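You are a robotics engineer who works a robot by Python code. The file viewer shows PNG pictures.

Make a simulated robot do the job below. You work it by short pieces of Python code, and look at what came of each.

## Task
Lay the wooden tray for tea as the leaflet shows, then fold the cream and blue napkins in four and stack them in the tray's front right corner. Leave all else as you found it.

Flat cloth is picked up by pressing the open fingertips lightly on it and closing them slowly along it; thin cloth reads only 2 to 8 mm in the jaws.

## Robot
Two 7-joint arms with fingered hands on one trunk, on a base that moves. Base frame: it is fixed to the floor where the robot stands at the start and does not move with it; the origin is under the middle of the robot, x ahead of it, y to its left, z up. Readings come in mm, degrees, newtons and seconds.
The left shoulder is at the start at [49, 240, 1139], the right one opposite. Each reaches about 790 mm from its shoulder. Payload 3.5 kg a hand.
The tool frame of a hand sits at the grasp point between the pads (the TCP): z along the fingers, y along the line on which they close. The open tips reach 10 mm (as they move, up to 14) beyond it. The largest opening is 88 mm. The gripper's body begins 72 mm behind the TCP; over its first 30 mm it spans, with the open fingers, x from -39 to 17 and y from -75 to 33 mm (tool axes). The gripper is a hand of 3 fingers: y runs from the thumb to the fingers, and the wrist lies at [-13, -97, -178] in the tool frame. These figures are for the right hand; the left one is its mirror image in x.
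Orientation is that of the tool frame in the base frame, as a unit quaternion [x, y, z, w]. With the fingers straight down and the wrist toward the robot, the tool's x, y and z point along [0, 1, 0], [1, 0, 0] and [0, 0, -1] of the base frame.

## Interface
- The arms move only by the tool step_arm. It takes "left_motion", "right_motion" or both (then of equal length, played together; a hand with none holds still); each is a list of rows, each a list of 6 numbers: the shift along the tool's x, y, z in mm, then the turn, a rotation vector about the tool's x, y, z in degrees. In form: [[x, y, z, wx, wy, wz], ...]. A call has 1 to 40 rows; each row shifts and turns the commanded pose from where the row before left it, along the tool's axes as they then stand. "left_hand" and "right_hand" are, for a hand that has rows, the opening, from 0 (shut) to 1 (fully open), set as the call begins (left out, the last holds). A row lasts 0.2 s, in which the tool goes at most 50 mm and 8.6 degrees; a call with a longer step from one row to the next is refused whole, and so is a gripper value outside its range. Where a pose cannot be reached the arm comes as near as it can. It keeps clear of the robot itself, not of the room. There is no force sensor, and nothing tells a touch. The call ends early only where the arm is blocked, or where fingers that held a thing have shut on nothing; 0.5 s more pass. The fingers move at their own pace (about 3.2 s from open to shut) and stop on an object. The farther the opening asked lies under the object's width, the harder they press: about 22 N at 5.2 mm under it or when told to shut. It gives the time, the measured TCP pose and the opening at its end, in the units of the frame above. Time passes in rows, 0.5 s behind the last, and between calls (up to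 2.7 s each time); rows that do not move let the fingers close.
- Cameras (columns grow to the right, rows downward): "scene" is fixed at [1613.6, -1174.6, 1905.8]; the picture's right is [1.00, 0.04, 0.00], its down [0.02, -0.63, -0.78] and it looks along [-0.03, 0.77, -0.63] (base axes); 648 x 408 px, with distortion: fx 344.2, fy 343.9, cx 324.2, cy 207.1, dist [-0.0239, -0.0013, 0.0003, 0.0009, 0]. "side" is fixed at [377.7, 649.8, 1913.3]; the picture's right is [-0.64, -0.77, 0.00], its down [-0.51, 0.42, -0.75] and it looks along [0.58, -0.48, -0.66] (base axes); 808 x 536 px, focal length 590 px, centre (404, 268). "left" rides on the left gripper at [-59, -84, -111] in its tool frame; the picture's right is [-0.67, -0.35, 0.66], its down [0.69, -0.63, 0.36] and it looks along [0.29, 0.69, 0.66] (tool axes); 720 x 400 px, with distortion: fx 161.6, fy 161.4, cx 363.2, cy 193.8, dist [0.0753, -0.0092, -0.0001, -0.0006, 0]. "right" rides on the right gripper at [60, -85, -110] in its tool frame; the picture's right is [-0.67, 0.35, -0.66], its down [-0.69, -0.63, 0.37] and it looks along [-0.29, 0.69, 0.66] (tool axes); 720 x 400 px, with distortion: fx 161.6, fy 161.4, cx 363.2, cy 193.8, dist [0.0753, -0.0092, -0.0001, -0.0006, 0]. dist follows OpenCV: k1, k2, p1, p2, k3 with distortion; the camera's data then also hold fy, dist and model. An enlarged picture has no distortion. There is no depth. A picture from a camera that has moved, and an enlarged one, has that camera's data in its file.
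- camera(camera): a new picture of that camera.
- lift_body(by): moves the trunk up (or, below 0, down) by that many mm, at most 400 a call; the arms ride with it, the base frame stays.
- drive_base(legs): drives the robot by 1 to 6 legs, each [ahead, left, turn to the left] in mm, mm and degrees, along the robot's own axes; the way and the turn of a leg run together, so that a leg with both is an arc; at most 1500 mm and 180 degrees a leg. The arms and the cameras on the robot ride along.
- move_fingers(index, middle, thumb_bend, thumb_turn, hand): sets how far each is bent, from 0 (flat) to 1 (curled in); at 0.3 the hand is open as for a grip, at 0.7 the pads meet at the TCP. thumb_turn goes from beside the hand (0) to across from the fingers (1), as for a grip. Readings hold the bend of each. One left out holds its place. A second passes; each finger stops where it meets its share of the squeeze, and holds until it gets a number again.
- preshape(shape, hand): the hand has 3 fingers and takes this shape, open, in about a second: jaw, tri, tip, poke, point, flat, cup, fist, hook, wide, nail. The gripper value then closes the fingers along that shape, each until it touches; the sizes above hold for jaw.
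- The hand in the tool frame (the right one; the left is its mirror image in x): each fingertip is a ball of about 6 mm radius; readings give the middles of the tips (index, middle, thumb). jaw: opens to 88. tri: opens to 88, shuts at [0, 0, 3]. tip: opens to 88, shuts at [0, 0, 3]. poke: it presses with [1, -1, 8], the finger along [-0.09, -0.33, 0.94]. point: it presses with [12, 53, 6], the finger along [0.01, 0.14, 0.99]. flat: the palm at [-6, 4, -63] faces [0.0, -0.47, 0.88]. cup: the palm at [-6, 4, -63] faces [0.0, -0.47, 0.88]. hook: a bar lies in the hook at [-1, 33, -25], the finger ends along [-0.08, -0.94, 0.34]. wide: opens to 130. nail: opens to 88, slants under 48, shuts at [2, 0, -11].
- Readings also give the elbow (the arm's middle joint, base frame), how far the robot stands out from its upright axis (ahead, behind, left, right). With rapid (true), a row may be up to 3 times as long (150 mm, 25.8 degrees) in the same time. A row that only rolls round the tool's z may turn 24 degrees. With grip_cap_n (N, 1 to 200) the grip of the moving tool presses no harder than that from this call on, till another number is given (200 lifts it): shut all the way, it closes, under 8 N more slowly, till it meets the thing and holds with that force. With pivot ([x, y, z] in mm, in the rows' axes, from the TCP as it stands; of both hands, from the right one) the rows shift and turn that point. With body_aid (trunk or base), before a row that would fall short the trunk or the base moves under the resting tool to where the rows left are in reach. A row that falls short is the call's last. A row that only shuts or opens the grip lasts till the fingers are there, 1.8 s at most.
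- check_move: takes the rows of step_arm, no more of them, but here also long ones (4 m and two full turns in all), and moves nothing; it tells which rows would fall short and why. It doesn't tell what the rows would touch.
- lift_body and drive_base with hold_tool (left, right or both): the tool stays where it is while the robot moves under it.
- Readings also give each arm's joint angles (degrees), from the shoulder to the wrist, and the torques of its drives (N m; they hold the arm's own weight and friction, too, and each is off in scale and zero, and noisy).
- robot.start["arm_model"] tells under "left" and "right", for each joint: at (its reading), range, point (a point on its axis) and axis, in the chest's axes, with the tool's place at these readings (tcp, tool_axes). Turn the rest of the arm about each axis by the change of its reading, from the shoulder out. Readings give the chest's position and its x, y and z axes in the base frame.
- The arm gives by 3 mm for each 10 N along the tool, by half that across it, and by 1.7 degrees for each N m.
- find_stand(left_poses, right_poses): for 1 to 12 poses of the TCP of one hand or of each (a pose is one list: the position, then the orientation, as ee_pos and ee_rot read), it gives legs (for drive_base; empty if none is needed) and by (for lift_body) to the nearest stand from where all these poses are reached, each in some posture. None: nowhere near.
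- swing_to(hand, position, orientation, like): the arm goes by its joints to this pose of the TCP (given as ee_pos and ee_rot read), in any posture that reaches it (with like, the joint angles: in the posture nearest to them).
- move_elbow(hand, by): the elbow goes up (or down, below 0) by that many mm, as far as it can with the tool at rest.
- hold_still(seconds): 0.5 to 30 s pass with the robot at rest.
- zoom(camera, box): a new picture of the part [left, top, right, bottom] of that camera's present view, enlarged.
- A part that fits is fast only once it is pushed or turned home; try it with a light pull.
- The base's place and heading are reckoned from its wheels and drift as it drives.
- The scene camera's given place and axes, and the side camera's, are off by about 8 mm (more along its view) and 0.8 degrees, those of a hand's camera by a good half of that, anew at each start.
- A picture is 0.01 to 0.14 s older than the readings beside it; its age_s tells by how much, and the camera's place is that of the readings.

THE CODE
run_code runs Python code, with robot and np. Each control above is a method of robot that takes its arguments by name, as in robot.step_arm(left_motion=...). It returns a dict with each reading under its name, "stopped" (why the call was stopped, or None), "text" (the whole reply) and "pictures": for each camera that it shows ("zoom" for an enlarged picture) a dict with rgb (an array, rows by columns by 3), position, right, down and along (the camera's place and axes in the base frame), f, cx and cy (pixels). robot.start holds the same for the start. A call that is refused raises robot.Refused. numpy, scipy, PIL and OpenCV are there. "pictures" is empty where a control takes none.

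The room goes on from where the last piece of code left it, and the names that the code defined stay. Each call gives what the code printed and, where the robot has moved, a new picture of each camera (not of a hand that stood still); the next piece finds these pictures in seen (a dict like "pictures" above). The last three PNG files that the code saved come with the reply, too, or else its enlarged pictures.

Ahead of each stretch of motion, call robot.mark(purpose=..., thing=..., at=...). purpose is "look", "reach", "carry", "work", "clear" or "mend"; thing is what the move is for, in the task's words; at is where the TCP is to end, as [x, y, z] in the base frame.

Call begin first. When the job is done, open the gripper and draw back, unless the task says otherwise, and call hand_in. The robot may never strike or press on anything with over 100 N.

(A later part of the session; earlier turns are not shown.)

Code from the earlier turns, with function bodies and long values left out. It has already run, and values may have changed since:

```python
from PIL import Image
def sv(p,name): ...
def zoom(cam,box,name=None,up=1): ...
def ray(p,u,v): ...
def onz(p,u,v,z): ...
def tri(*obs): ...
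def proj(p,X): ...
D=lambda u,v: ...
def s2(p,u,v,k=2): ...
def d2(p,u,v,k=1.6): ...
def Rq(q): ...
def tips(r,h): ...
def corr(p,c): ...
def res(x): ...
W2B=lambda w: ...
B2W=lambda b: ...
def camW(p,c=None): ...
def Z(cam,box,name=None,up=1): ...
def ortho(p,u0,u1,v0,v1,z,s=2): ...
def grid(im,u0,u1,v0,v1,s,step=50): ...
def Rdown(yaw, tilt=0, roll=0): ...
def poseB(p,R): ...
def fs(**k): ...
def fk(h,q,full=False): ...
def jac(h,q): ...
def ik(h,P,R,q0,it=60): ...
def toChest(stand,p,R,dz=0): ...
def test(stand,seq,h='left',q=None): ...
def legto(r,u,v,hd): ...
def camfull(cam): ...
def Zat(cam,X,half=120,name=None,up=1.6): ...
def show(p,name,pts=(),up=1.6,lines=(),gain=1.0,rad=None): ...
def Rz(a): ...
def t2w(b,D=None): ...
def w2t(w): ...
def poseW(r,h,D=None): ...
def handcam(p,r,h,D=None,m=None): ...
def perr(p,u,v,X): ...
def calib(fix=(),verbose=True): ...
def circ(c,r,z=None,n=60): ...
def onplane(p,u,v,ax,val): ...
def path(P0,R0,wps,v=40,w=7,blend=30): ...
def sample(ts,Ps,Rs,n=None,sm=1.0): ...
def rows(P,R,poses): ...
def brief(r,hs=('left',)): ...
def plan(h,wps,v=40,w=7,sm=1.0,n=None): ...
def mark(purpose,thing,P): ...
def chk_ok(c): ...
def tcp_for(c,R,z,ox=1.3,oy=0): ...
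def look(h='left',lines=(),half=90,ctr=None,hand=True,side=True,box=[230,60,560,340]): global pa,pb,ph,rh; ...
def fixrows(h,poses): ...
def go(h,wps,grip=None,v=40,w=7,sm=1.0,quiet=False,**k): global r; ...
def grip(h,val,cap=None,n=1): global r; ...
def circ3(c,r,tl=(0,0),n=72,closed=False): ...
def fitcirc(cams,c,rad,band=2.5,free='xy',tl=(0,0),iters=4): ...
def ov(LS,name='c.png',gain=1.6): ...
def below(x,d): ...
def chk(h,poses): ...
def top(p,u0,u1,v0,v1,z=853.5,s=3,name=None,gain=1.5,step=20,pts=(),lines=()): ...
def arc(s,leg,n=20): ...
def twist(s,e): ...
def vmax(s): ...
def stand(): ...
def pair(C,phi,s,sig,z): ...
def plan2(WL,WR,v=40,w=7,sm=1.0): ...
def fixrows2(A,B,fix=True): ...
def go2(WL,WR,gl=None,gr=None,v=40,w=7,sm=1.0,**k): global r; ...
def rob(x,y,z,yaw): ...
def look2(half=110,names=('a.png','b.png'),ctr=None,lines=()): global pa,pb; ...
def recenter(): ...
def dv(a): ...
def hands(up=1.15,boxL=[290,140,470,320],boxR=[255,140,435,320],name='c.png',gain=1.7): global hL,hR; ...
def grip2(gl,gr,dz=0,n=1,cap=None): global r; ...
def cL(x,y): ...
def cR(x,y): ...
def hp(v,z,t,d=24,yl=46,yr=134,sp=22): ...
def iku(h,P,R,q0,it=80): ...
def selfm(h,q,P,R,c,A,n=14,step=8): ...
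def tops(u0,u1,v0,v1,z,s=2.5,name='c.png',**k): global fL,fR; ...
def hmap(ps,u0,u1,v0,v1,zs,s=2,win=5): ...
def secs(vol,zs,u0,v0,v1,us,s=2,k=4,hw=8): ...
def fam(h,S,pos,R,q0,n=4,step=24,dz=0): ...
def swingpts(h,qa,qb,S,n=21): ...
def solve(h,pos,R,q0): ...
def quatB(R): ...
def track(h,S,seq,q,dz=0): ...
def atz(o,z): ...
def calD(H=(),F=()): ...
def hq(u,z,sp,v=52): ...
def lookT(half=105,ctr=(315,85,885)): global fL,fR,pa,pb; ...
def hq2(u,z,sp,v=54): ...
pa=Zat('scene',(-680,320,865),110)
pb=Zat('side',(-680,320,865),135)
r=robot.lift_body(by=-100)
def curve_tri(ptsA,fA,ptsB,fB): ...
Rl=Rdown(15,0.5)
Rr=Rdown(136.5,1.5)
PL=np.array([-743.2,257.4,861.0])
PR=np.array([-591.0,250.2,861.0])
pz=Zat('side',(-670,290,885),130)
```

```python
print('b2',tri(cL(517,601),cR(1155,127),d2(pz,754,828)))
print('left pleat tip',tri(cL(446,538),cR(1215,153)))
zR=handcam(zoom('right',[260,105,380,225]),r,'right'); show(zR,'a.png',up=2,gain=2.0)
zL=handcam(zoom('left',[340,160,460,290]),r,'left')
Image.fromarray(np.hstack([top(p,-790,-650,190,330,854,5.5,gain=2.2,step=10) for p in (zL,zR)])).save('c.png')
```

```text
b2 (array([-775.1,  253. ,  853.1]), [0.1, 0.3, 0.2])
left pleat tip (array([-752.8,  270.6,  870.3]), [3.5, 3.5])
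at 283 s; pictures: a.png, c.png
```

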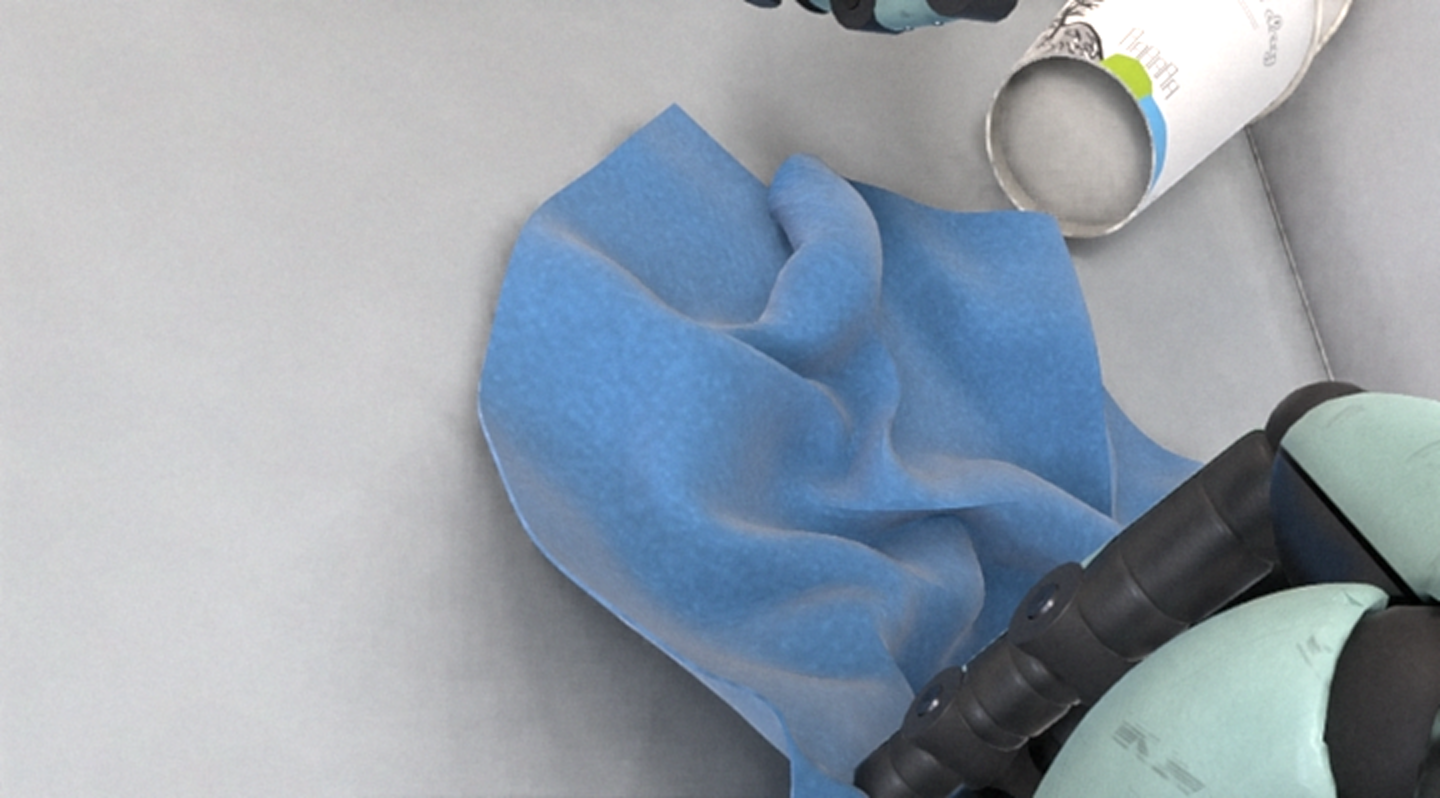

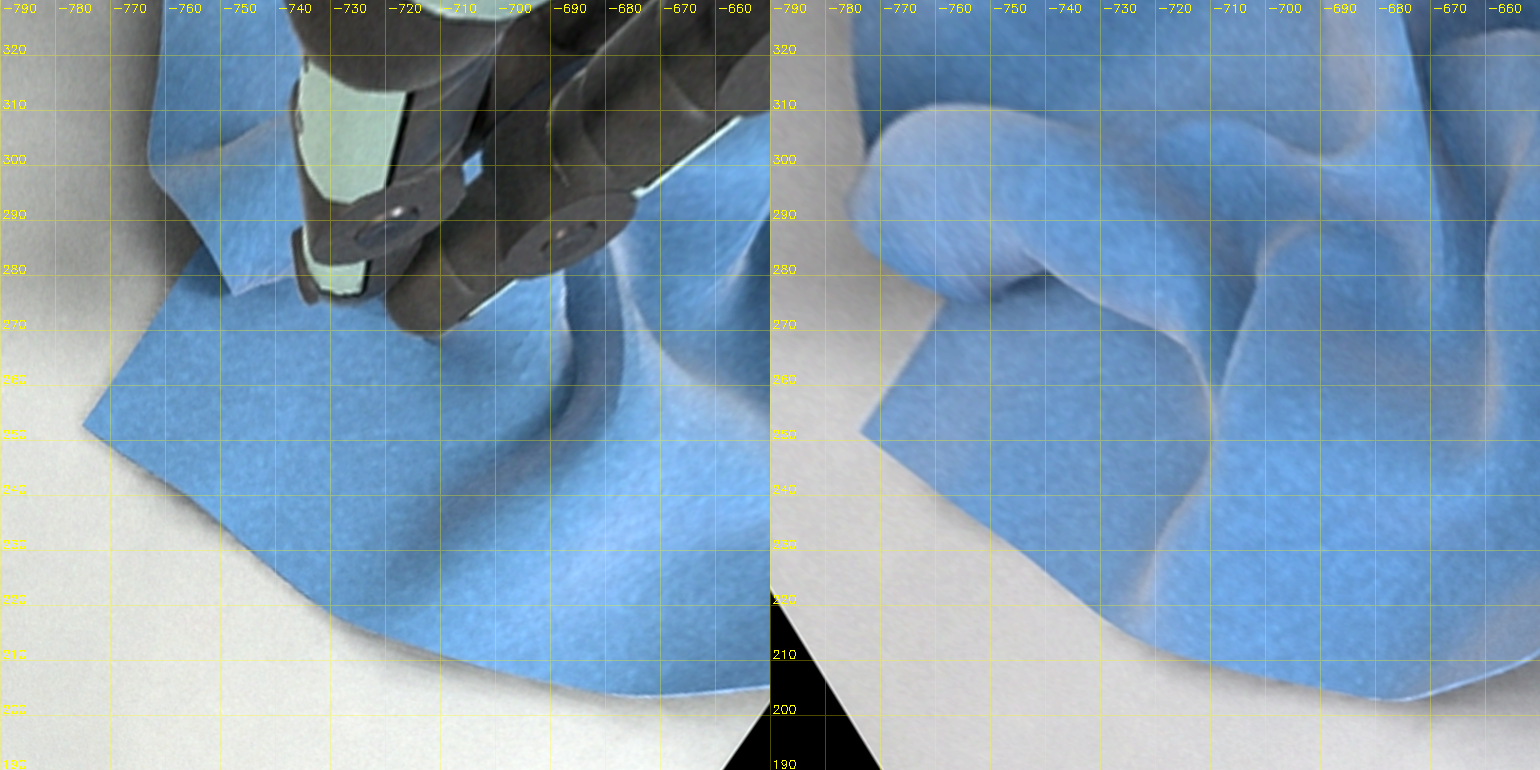

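```python
Rl=Rdown(-1,-0.7); PL=np.array([-736.3,253.6,860.6])
mark('mend','blue napkin',PL)
go('left',[(PL+[-6,-4,42],Rl,6),(PL+[-2,-1,16],Rl,9),(PL,Rl,6)],grip=45/130,w=5)
print(t2w(tips(r,'left')),r['left_fingertips'])
r=robot.step_arm(left_motion=[[0,0,1.4,0,0,0]]+[[0]*6]*9,left_hand=0,grip_cap_n=7); brief(r,('left',)); print(r['left_fingertips'])
hands(boxL=[310,170,430,290],boxR=[270,80,370,180],gain=2.2)
```

```text
CHECK left hand would fall short: row 10 (row 10: the arm is stretched; short by 7.0 mm and 0.0 degrees; the last pose is in reach with the trunk moved by -100.0 mm; with body_aid the robot looks for a place from which the rows are in reach)
left fingertips at the last pose, as now bent (base frame): [[1005.0, 493.0, 856.0], [1013.0, 506.0, 856.0], [1003.0, 503.0, 858.0]]
Traceback (most recent call last):
  File "code124", line 3, in <module>
    go('left',[(PL+[-6,-4,42],Rl,6),(PL+[-2,-1,16],Rl,9),(PL,Rl,6)],grip=45/130,w=5)
    ~~^^^^^^^^^^^^^^^^^^^^^^^^^^^^^^^^^^^^^^^^^^^^^^^^^^^^^^^^^^^^^^^^^^^^^^^^^^^^^^
  File "code22", line 15, in go
    P,R=poseW(r,h); rw=fixrows(h,sample(*path(P,R,wps,v,w),sm=sm))
                       ~~~~~~~^^^^^^^^^^^^^^^^^^^^^^^^^^^^^^^^^^^^
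  File "code22", line 4, in fixrows
    if not chk_ok(c): print('CHECK',c['text']); raise RuntimeError('check')
                                                ^^^^^^^^^^^^^^^^^^^^^^^^^^^
RuntimeError: check
at 283 s; pictures: scene, side
```

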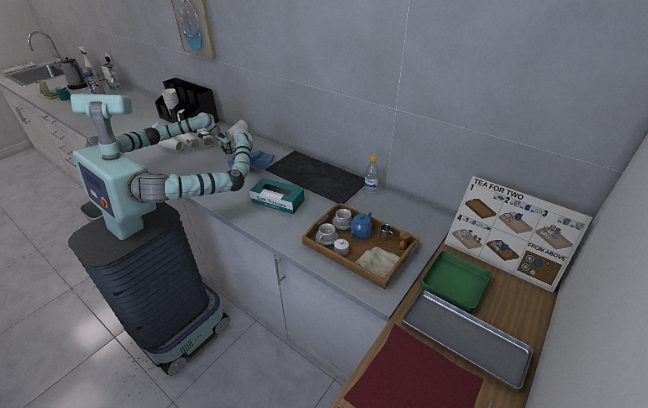

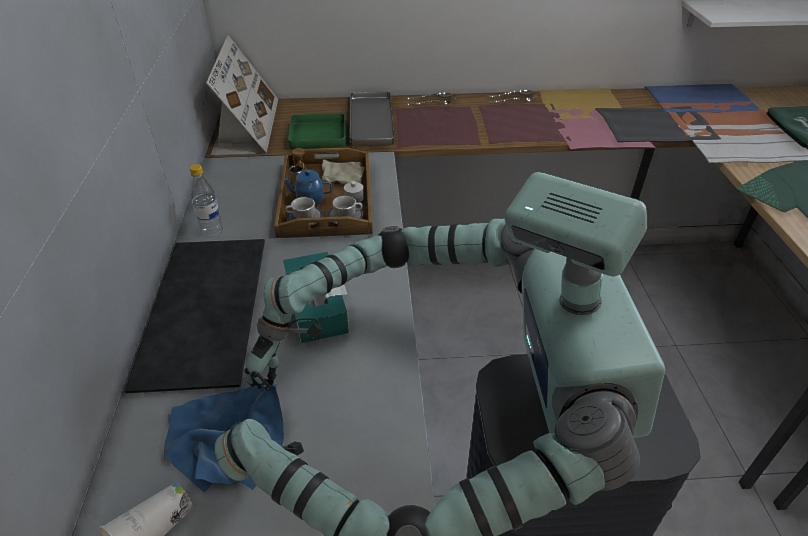

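```python
mark('mend','blue napkin',PL)
r=robot.lift_body(by=-50,hold_tool='both'); brief(r,('left','right'))
go('left',[(PL+[-6,-4,42],Rl,6),(PL+[-2,-1,16],Rl,9),(PL,Rl,6)],grip=45/130,w=5)
print(t2w(tips(r,'left')),r['left_fingertips'])
hands(boxL=[310,170,430,290],boxR=[270,80,370,180],gain=2.2)
```

```text
t 284.7 stopped None
 left P [-748.5  240.3  922.9] yaw 21.8 z [-0.0, 0.0, -1.0] grip 0.0 q [81, 42, -46, 72, 113, -84, -3] elb [-1009.   -16.  1042.] tq [12.6, 3.9, 4.7, 1.3, 0.2, 0.2, 0.0]
 right P [-582.2  235.5  923.9] yaw 137.9 z [-0.01, 0.0, -1.0] grip 0.0 q [81, 44, -49, 81, 98, -78, 23] elb [-310.  -31. 1043.] tq [12.6, 3.7, 5.8, 1.3, 0.1, 0.4, -0.0]
t 287.7 stopped None
 left P [-735.1  254.   861.8] yaw -1.0 z [-0.01, 0.0, -1.0] grip 44.6 q [83, 28, -43, 45, 122, -96, -36] elb [-938.   -2. 1027.] tq [12.7, 3.4, 2.5, 1.7, -0.0, -0.1, -0.0]
[[-706.3  247.9  858.9]
 [-706.9  261.9  859.2]
 [-764.   254.5  859.4]] [[-5.6, 28.9, 2.7], [8.4, 28.1, 2.4], [-0.1, -28.9, 2.6]]
at 288 s; pictures: scene, left, side, c.png
```

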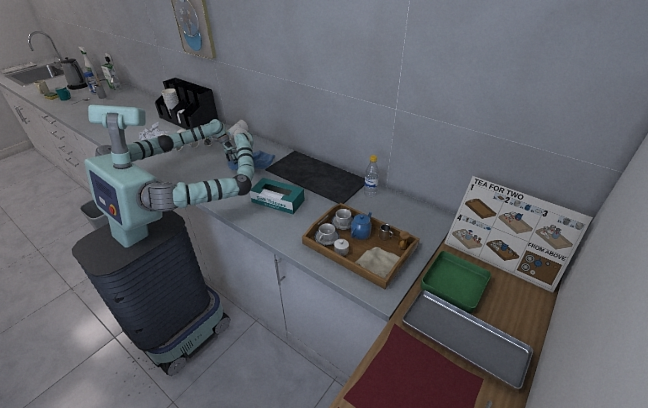

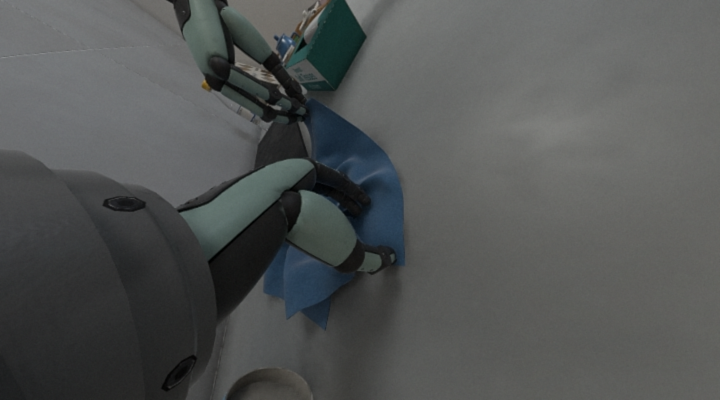

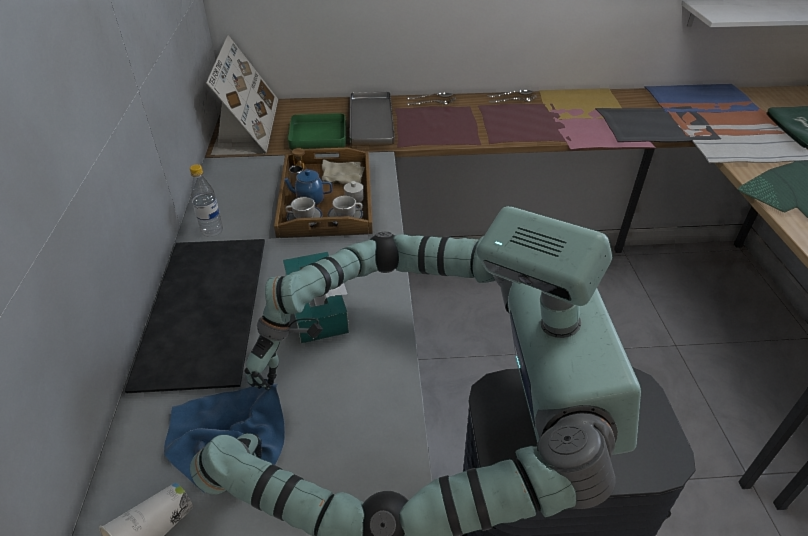

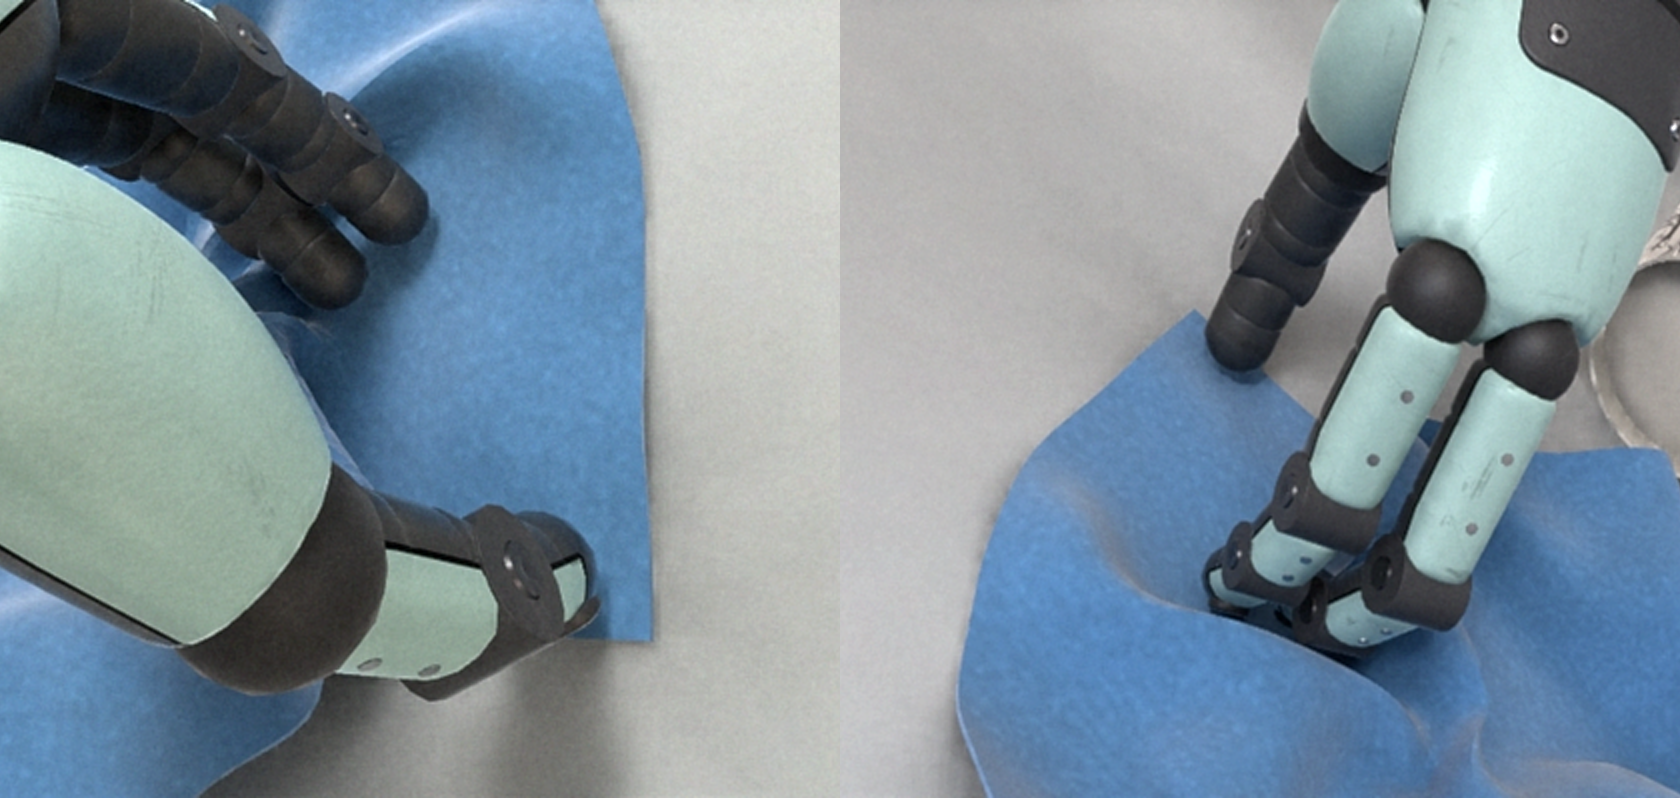

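```python
r=robot.step_arm(left_motion=[[0,0,1.5,0,0,0]]+[[0]*6]*9,left_hand=0,grip_cap_n=7); brief(r,('left',)); print(r['left_fingertips'])
hands(boxL=[310,170,430,290],boxR=[270,80,370,180],gain=2.2)
```

```text
t 290.3 stopped None
 left P [-735.2  253.6  862.8] yaw -1.0 z [-0.01, 0.0, -1.0] grip 0.0 q [83, 28, -43, 45, 122, -96, -36] elb [-938.   -2. 1027.] tq [10.6, 3.0, 1.2, 1.0, -0.1, -0.4, 0.0]
[[-4.8, 3.5, 3.7], [10.4, 0.9, 3.1], [0.1, -8.2, 3.6]]
at 291 s; pictures: scene, left, side, c.png
```

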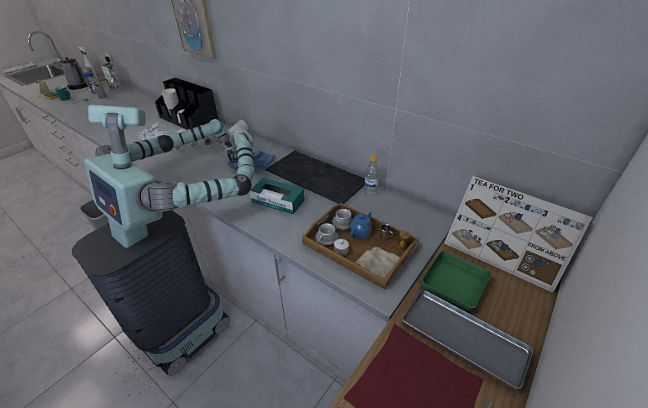

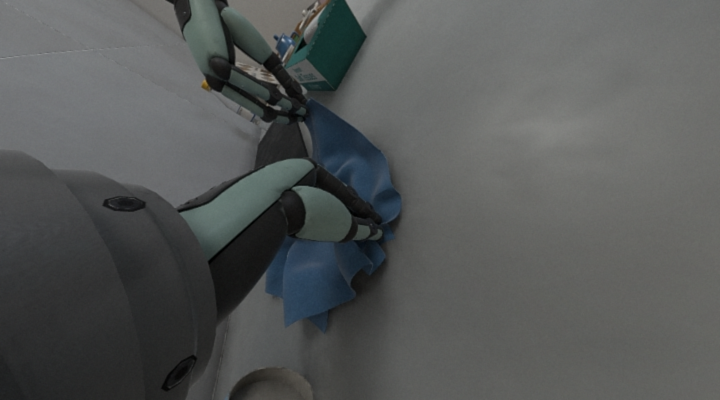

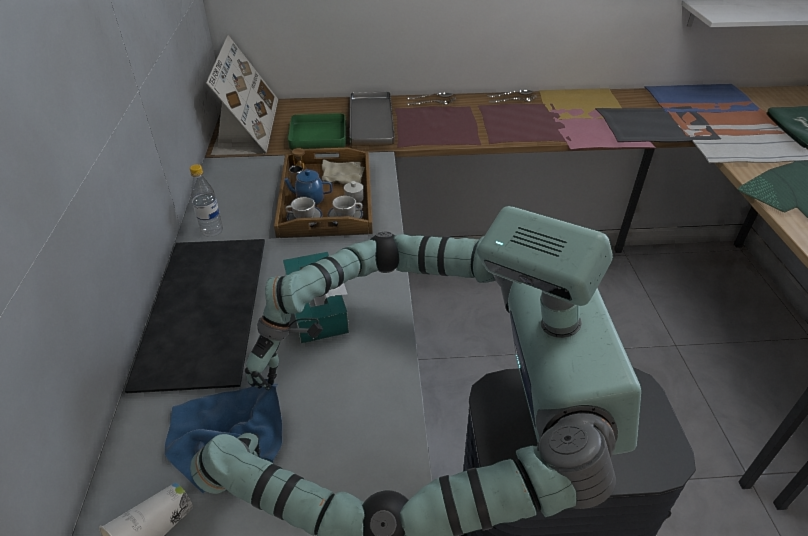

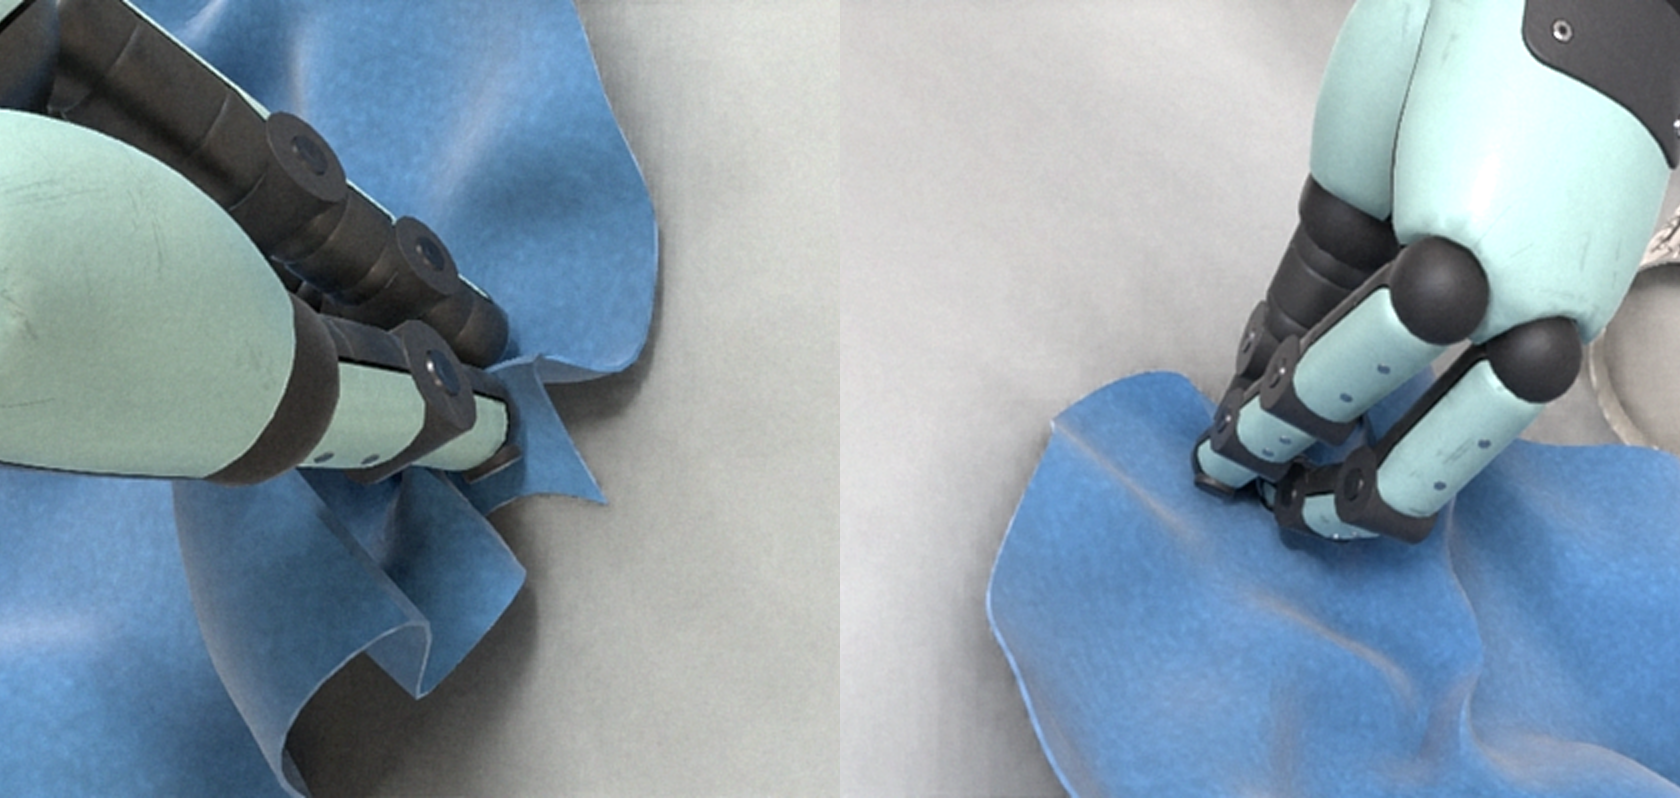

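```python
mark('work','blue napkin',(-748,225,935))
go2([((-735,253,880),Rl,10),((-748,225,935),Rdown(28),20)],[((-582,234,926),Rdown(138),10),((-580,220,935),Rdown(137),20)])
hands(boxL=[250,80,500,330],boxR=[220,60,470,310],gain=2.0)
```

```text
t 293.4 stopped None
 left P [-747.7  225.3  935.4] yaw 28.0 z [0.0, -0.01, -1.0] grip 0.0 q [80, 45, -46, 80, 109, -83, 9] elb [-1024.   -22.  1046.] tq [12.3, 4.5, 5.2, 1.6, 0.1, 0.1, -0.0]
 right P [-580.   220.6  935. ] yaw 137.3 z [0.01, -0.0, -1.0] grip 0.0 q [81, 46, -49, 86, 98, -80, 28] elb [-299.  -34. 1051.] tq [12.5, 4.2, 6.1, 1.1, 0.2, 0.2, 0.0]
at 293 s; pictures: scene, right, left, side, c.png
```

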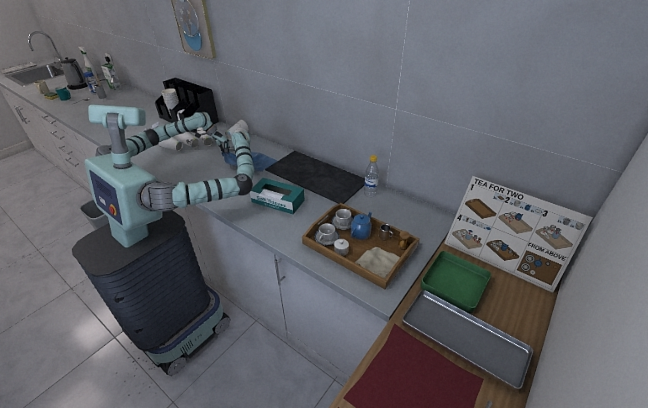

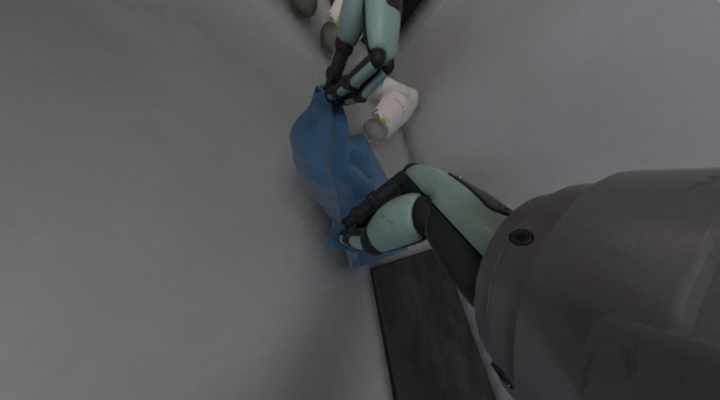

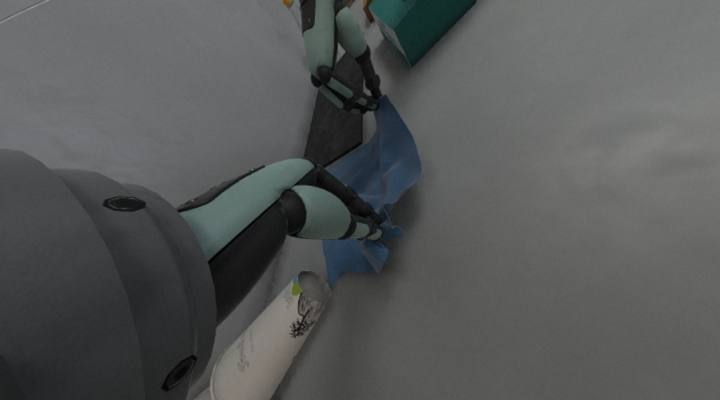

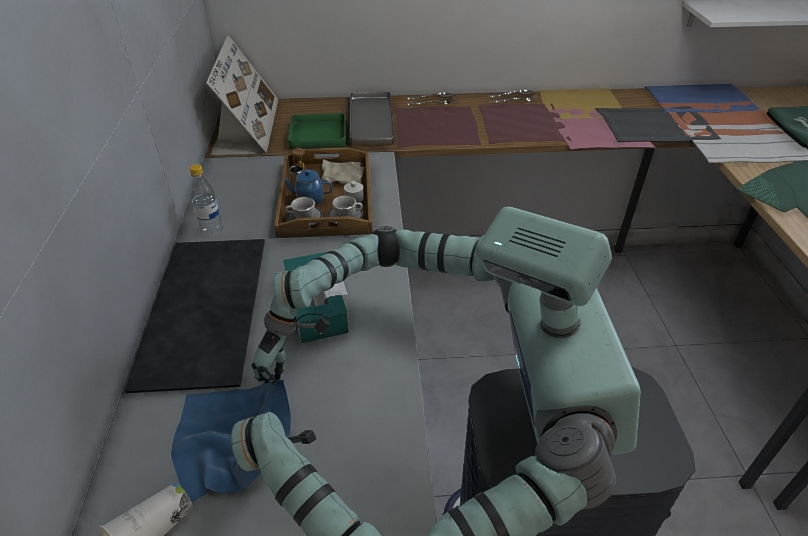

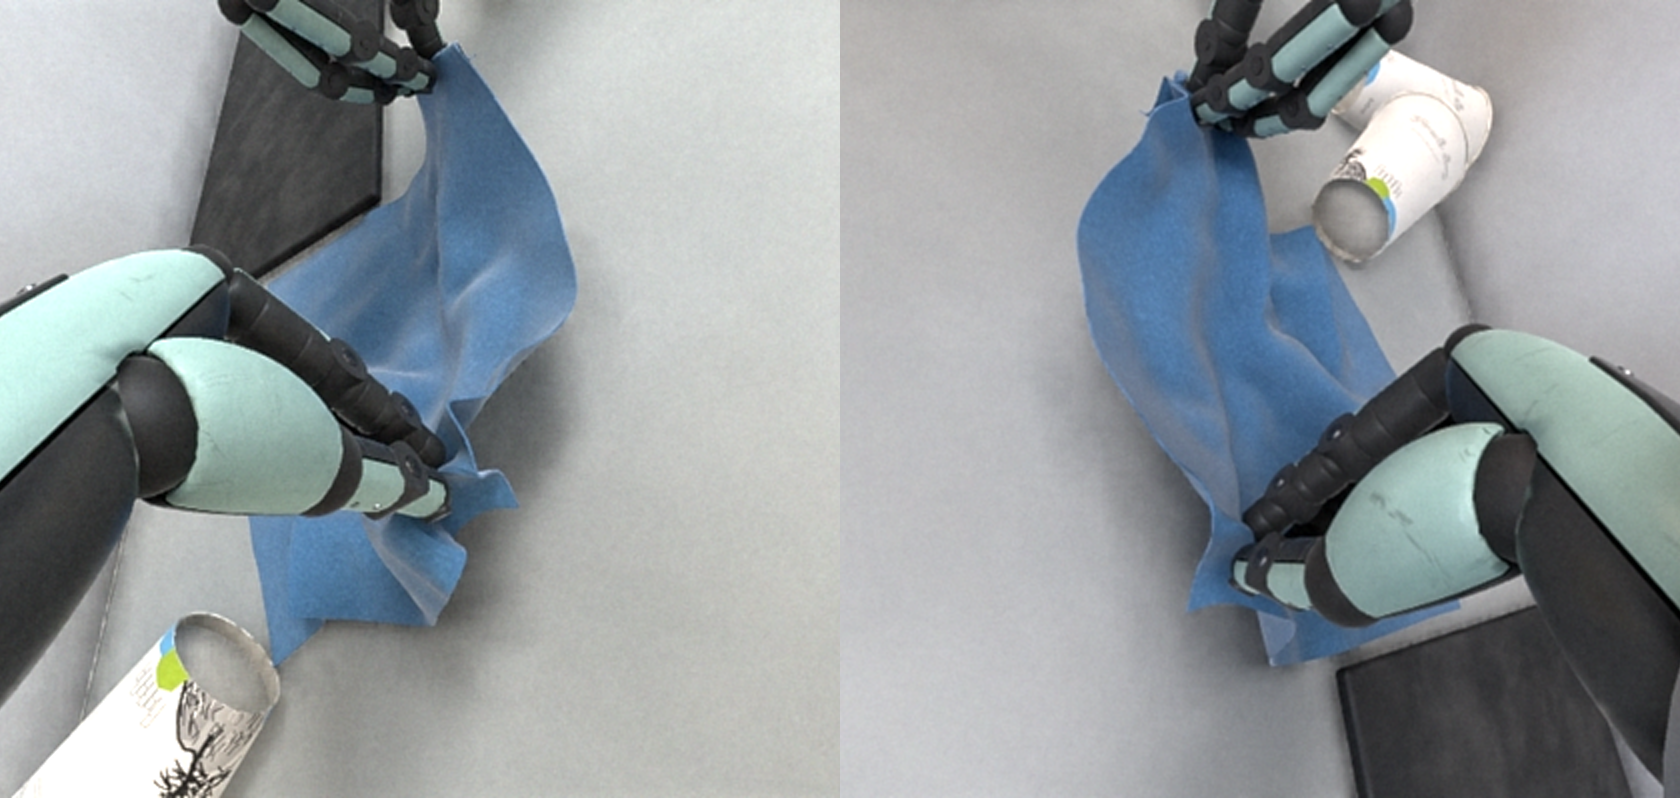

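```python
mark('work','blue napkin',(-747,75,1135))
go2([((-746,140,1010),Rdown(40),30),((-747,75,1135),Rdown(45),30)],[((-571,140,1010),Rdown(136),30),((-565,75,1135),Rdown(135),30)])
look2(half=200,ctr=(-655,80,1010)); hands(boxL=[230,30,520,320],boxR=[205,30,495,320],gain=1.9)
```

```text
t 296.2 stopped None
 left P [-746.5   75.  1135.2] yaw 45.0 z [-0.0, 0.0, -1.0] grip 0.0 q [106, 66, -49, 111, 127, -98, 61] elb [-1073.   -63.  1194.] tq [9.3, 2.9, 4.6, -0.8, -0.1, 0.1, 0.0]
 right P [-565.5   74.8 1135.8] yaw 135.1 z [-0.0, -0.0, -1.0] grip 0.0 q [104, 66, -47, 110, 128, -98, 58] elb [-248.  -79. 1187.] tq [9.8, 2.2, 5.0, -2.0, -0.2, 0.2, 0.0]
at 299 s; pictures: scene, right, left, side, a.png, b.png, c.png
```

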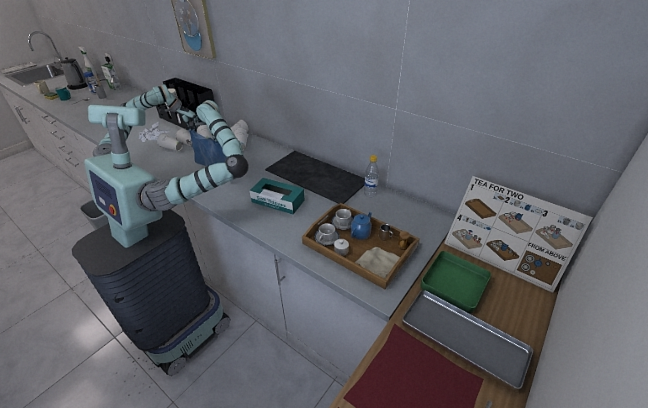

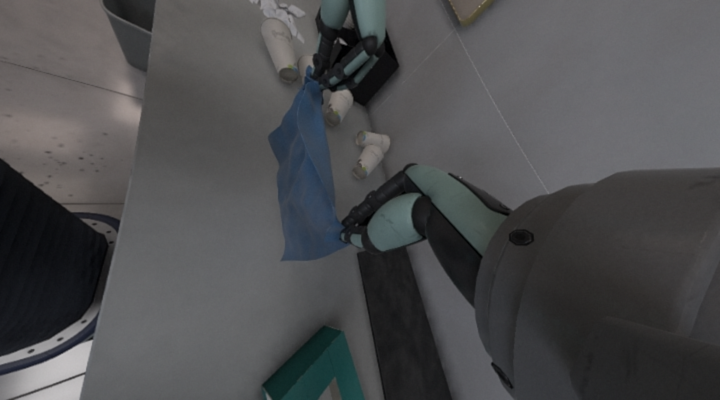

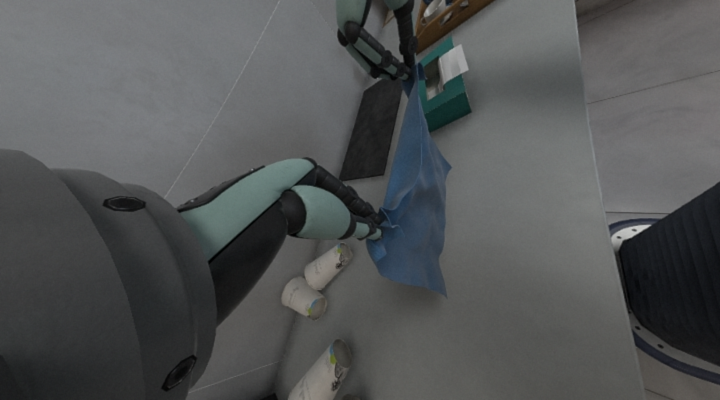

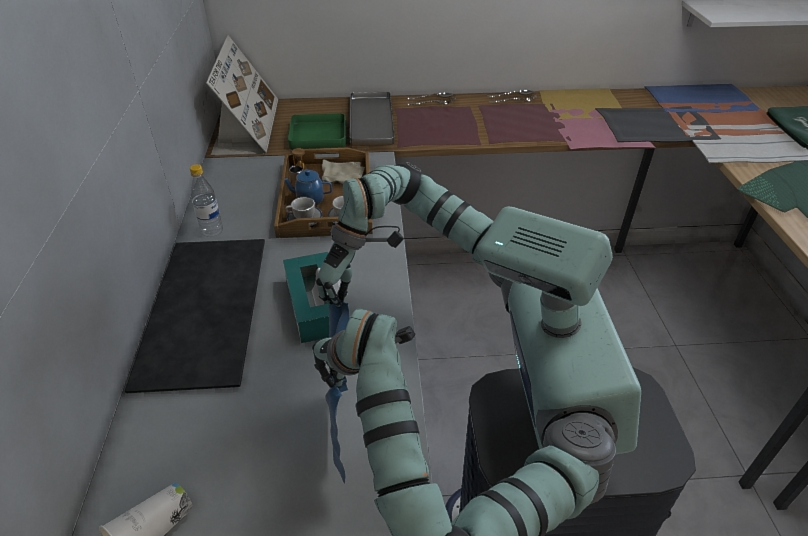

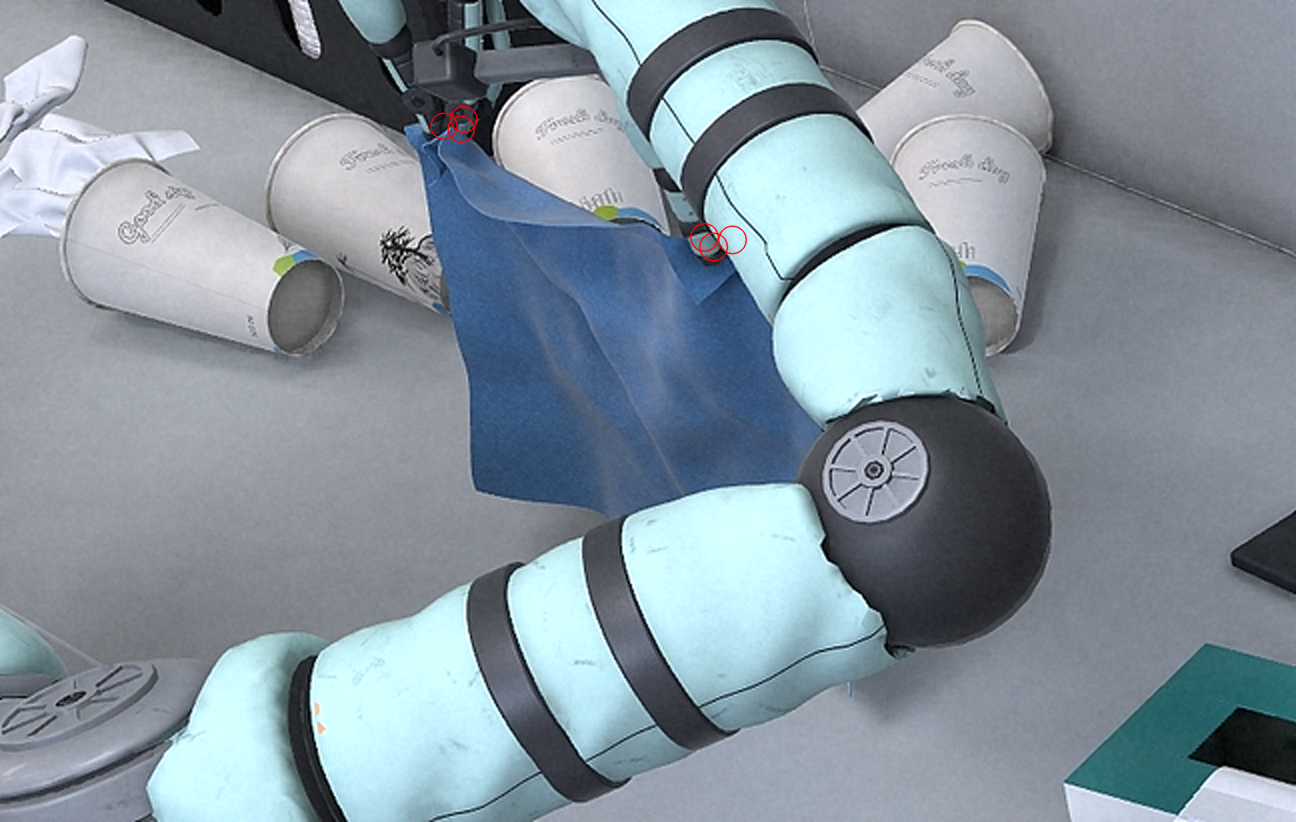

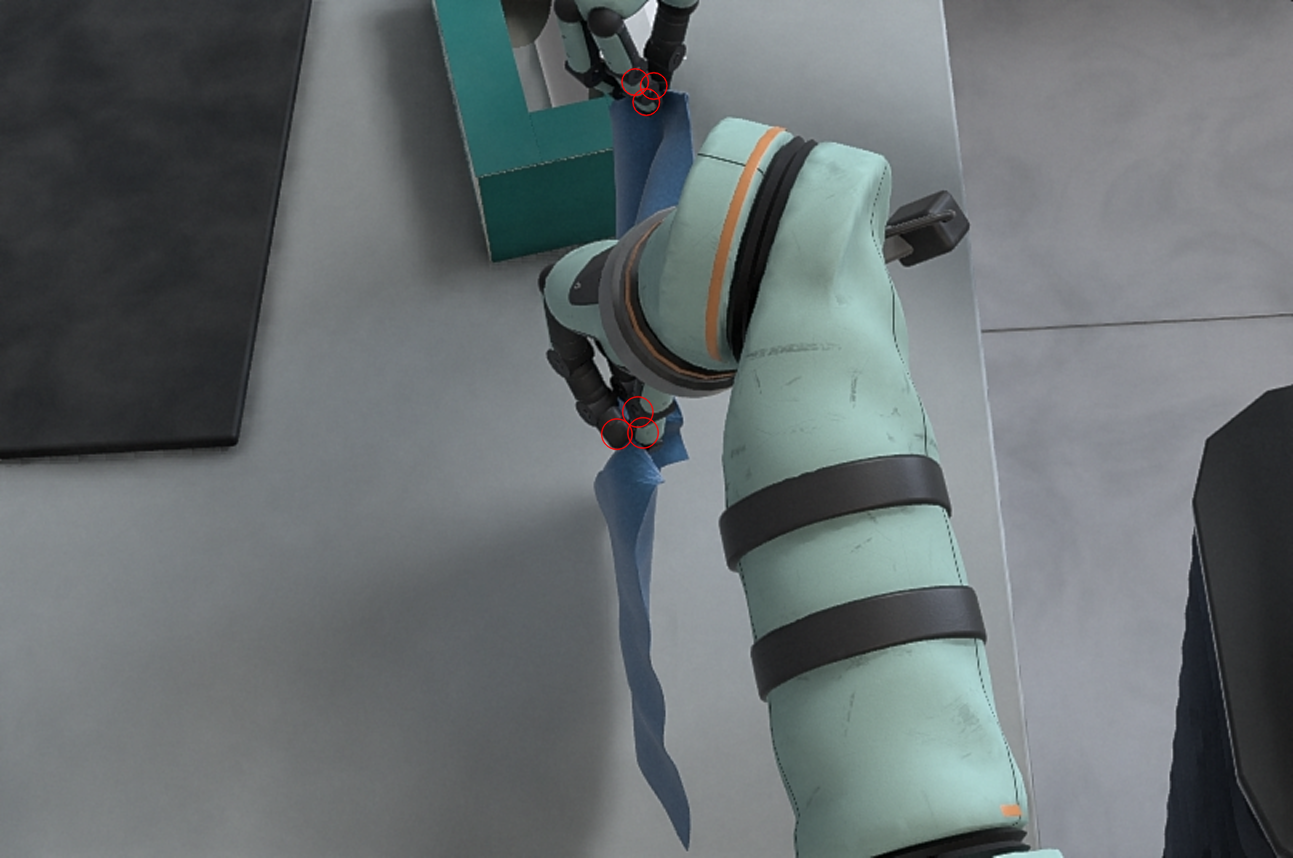

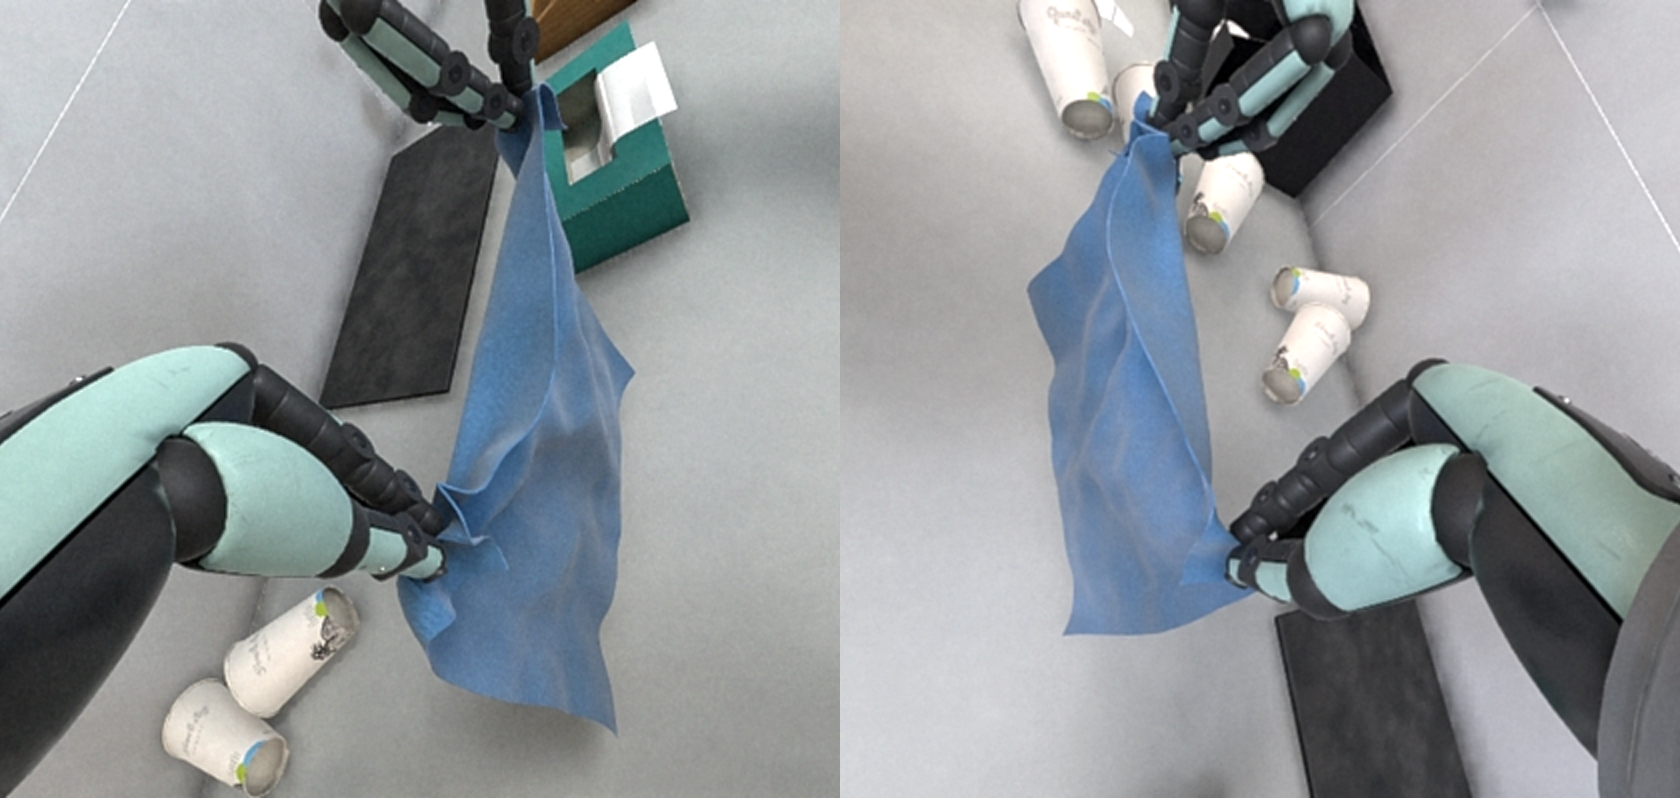

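```python
BL=tri(cL(617,737),cR(1029,290),d2(pb,688,851),s2(pa,476,490)); print('BL',BL)
BR=tri(cL(635,374),cR(1063,634),s2(pa,851,697)); print('BR',BR)
print('edge',np.linalg.norm(BL[0]-BR[0]))
print('TR tip',tri(cL(566,130),cR(1181,583),s2(pa,698,305)))
print('TL tip',tri(cL(508,571),d2(pb,690,461)),tri(cL(508,571),s2(pa,428,187)))
curve_tri([(551,200),(555,330),(535,430),(490,485)],cL,[(1215,515),(1180,440),(1140,340),(1112,275),(1108,230),(1118,180),(1135,140)],cR)
curve_tri([(622,440),(618,560),(600,640),(608,690)],cL,[(1072,580),(1062,510),(1050,420),(1055,370),(1040,330),(1029,290)],cR)
print(t2w(tips(r,'left')),t2w(tips(r,'right')))
```

```text
BL (array([-812.7,   72.2,  918.2]), [5.9, 3.9, 5.7, 4.9])
BR (array([-557.5,   92. ,  885.6]), [3.5, 1.5, 4.9])
edge 258.0925612657123
TR tip (array([-559.8,   58.6, 1109.8]), [1.3, 1.4, 2.1])
TL tip (array([-750.2,   54.5, 1110.7]), [0.8, 0.8]) (array([-749.8,   55.5, 1108.4]), [1.0, 1.0])
(551, 200) [-621.8   50.  1129.4] [0.0, 0.0]
(555, 330) [-666.3   49.4 1114.2] [0.0, 0.0]
(535, 430) [-687.9   70.5 1078.9] [0.0, 0.0]
(490, 485) [-674.7  166.1  957.2] [0.0, 0.0]
(622, 440) [-609.9  103.8  877.1] [0.0, 0.0]
(618, 560) [-712.6   84.3  923.3] [0.0, 0.0]
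(600, 640) [-763.1  100.7  891.5] [1.0, 1.0]
(608, 690) [-812.4  173.2  645.3] [0.0, 0.0]
[[-741.5   73.5 1131.9]
 [-750.9   81.6 1130.7]
 [-751.5   71.3 1131.3]] [[-568.3   72.3 1132.9]
 [-555.7   77.5 1133.5]
 [-558.2   69.1 1132.9]]
at 299 s; pictures: none, as the robot has not moved
```

```python
look2(half=200,ctr=(-655,80,1010)); hands(boxL=[230,30,520,320],boxR=[205,30,495,320],gain=1.9)
```

```text
at 299 s; pictures: a.png, b.png, c.png
```

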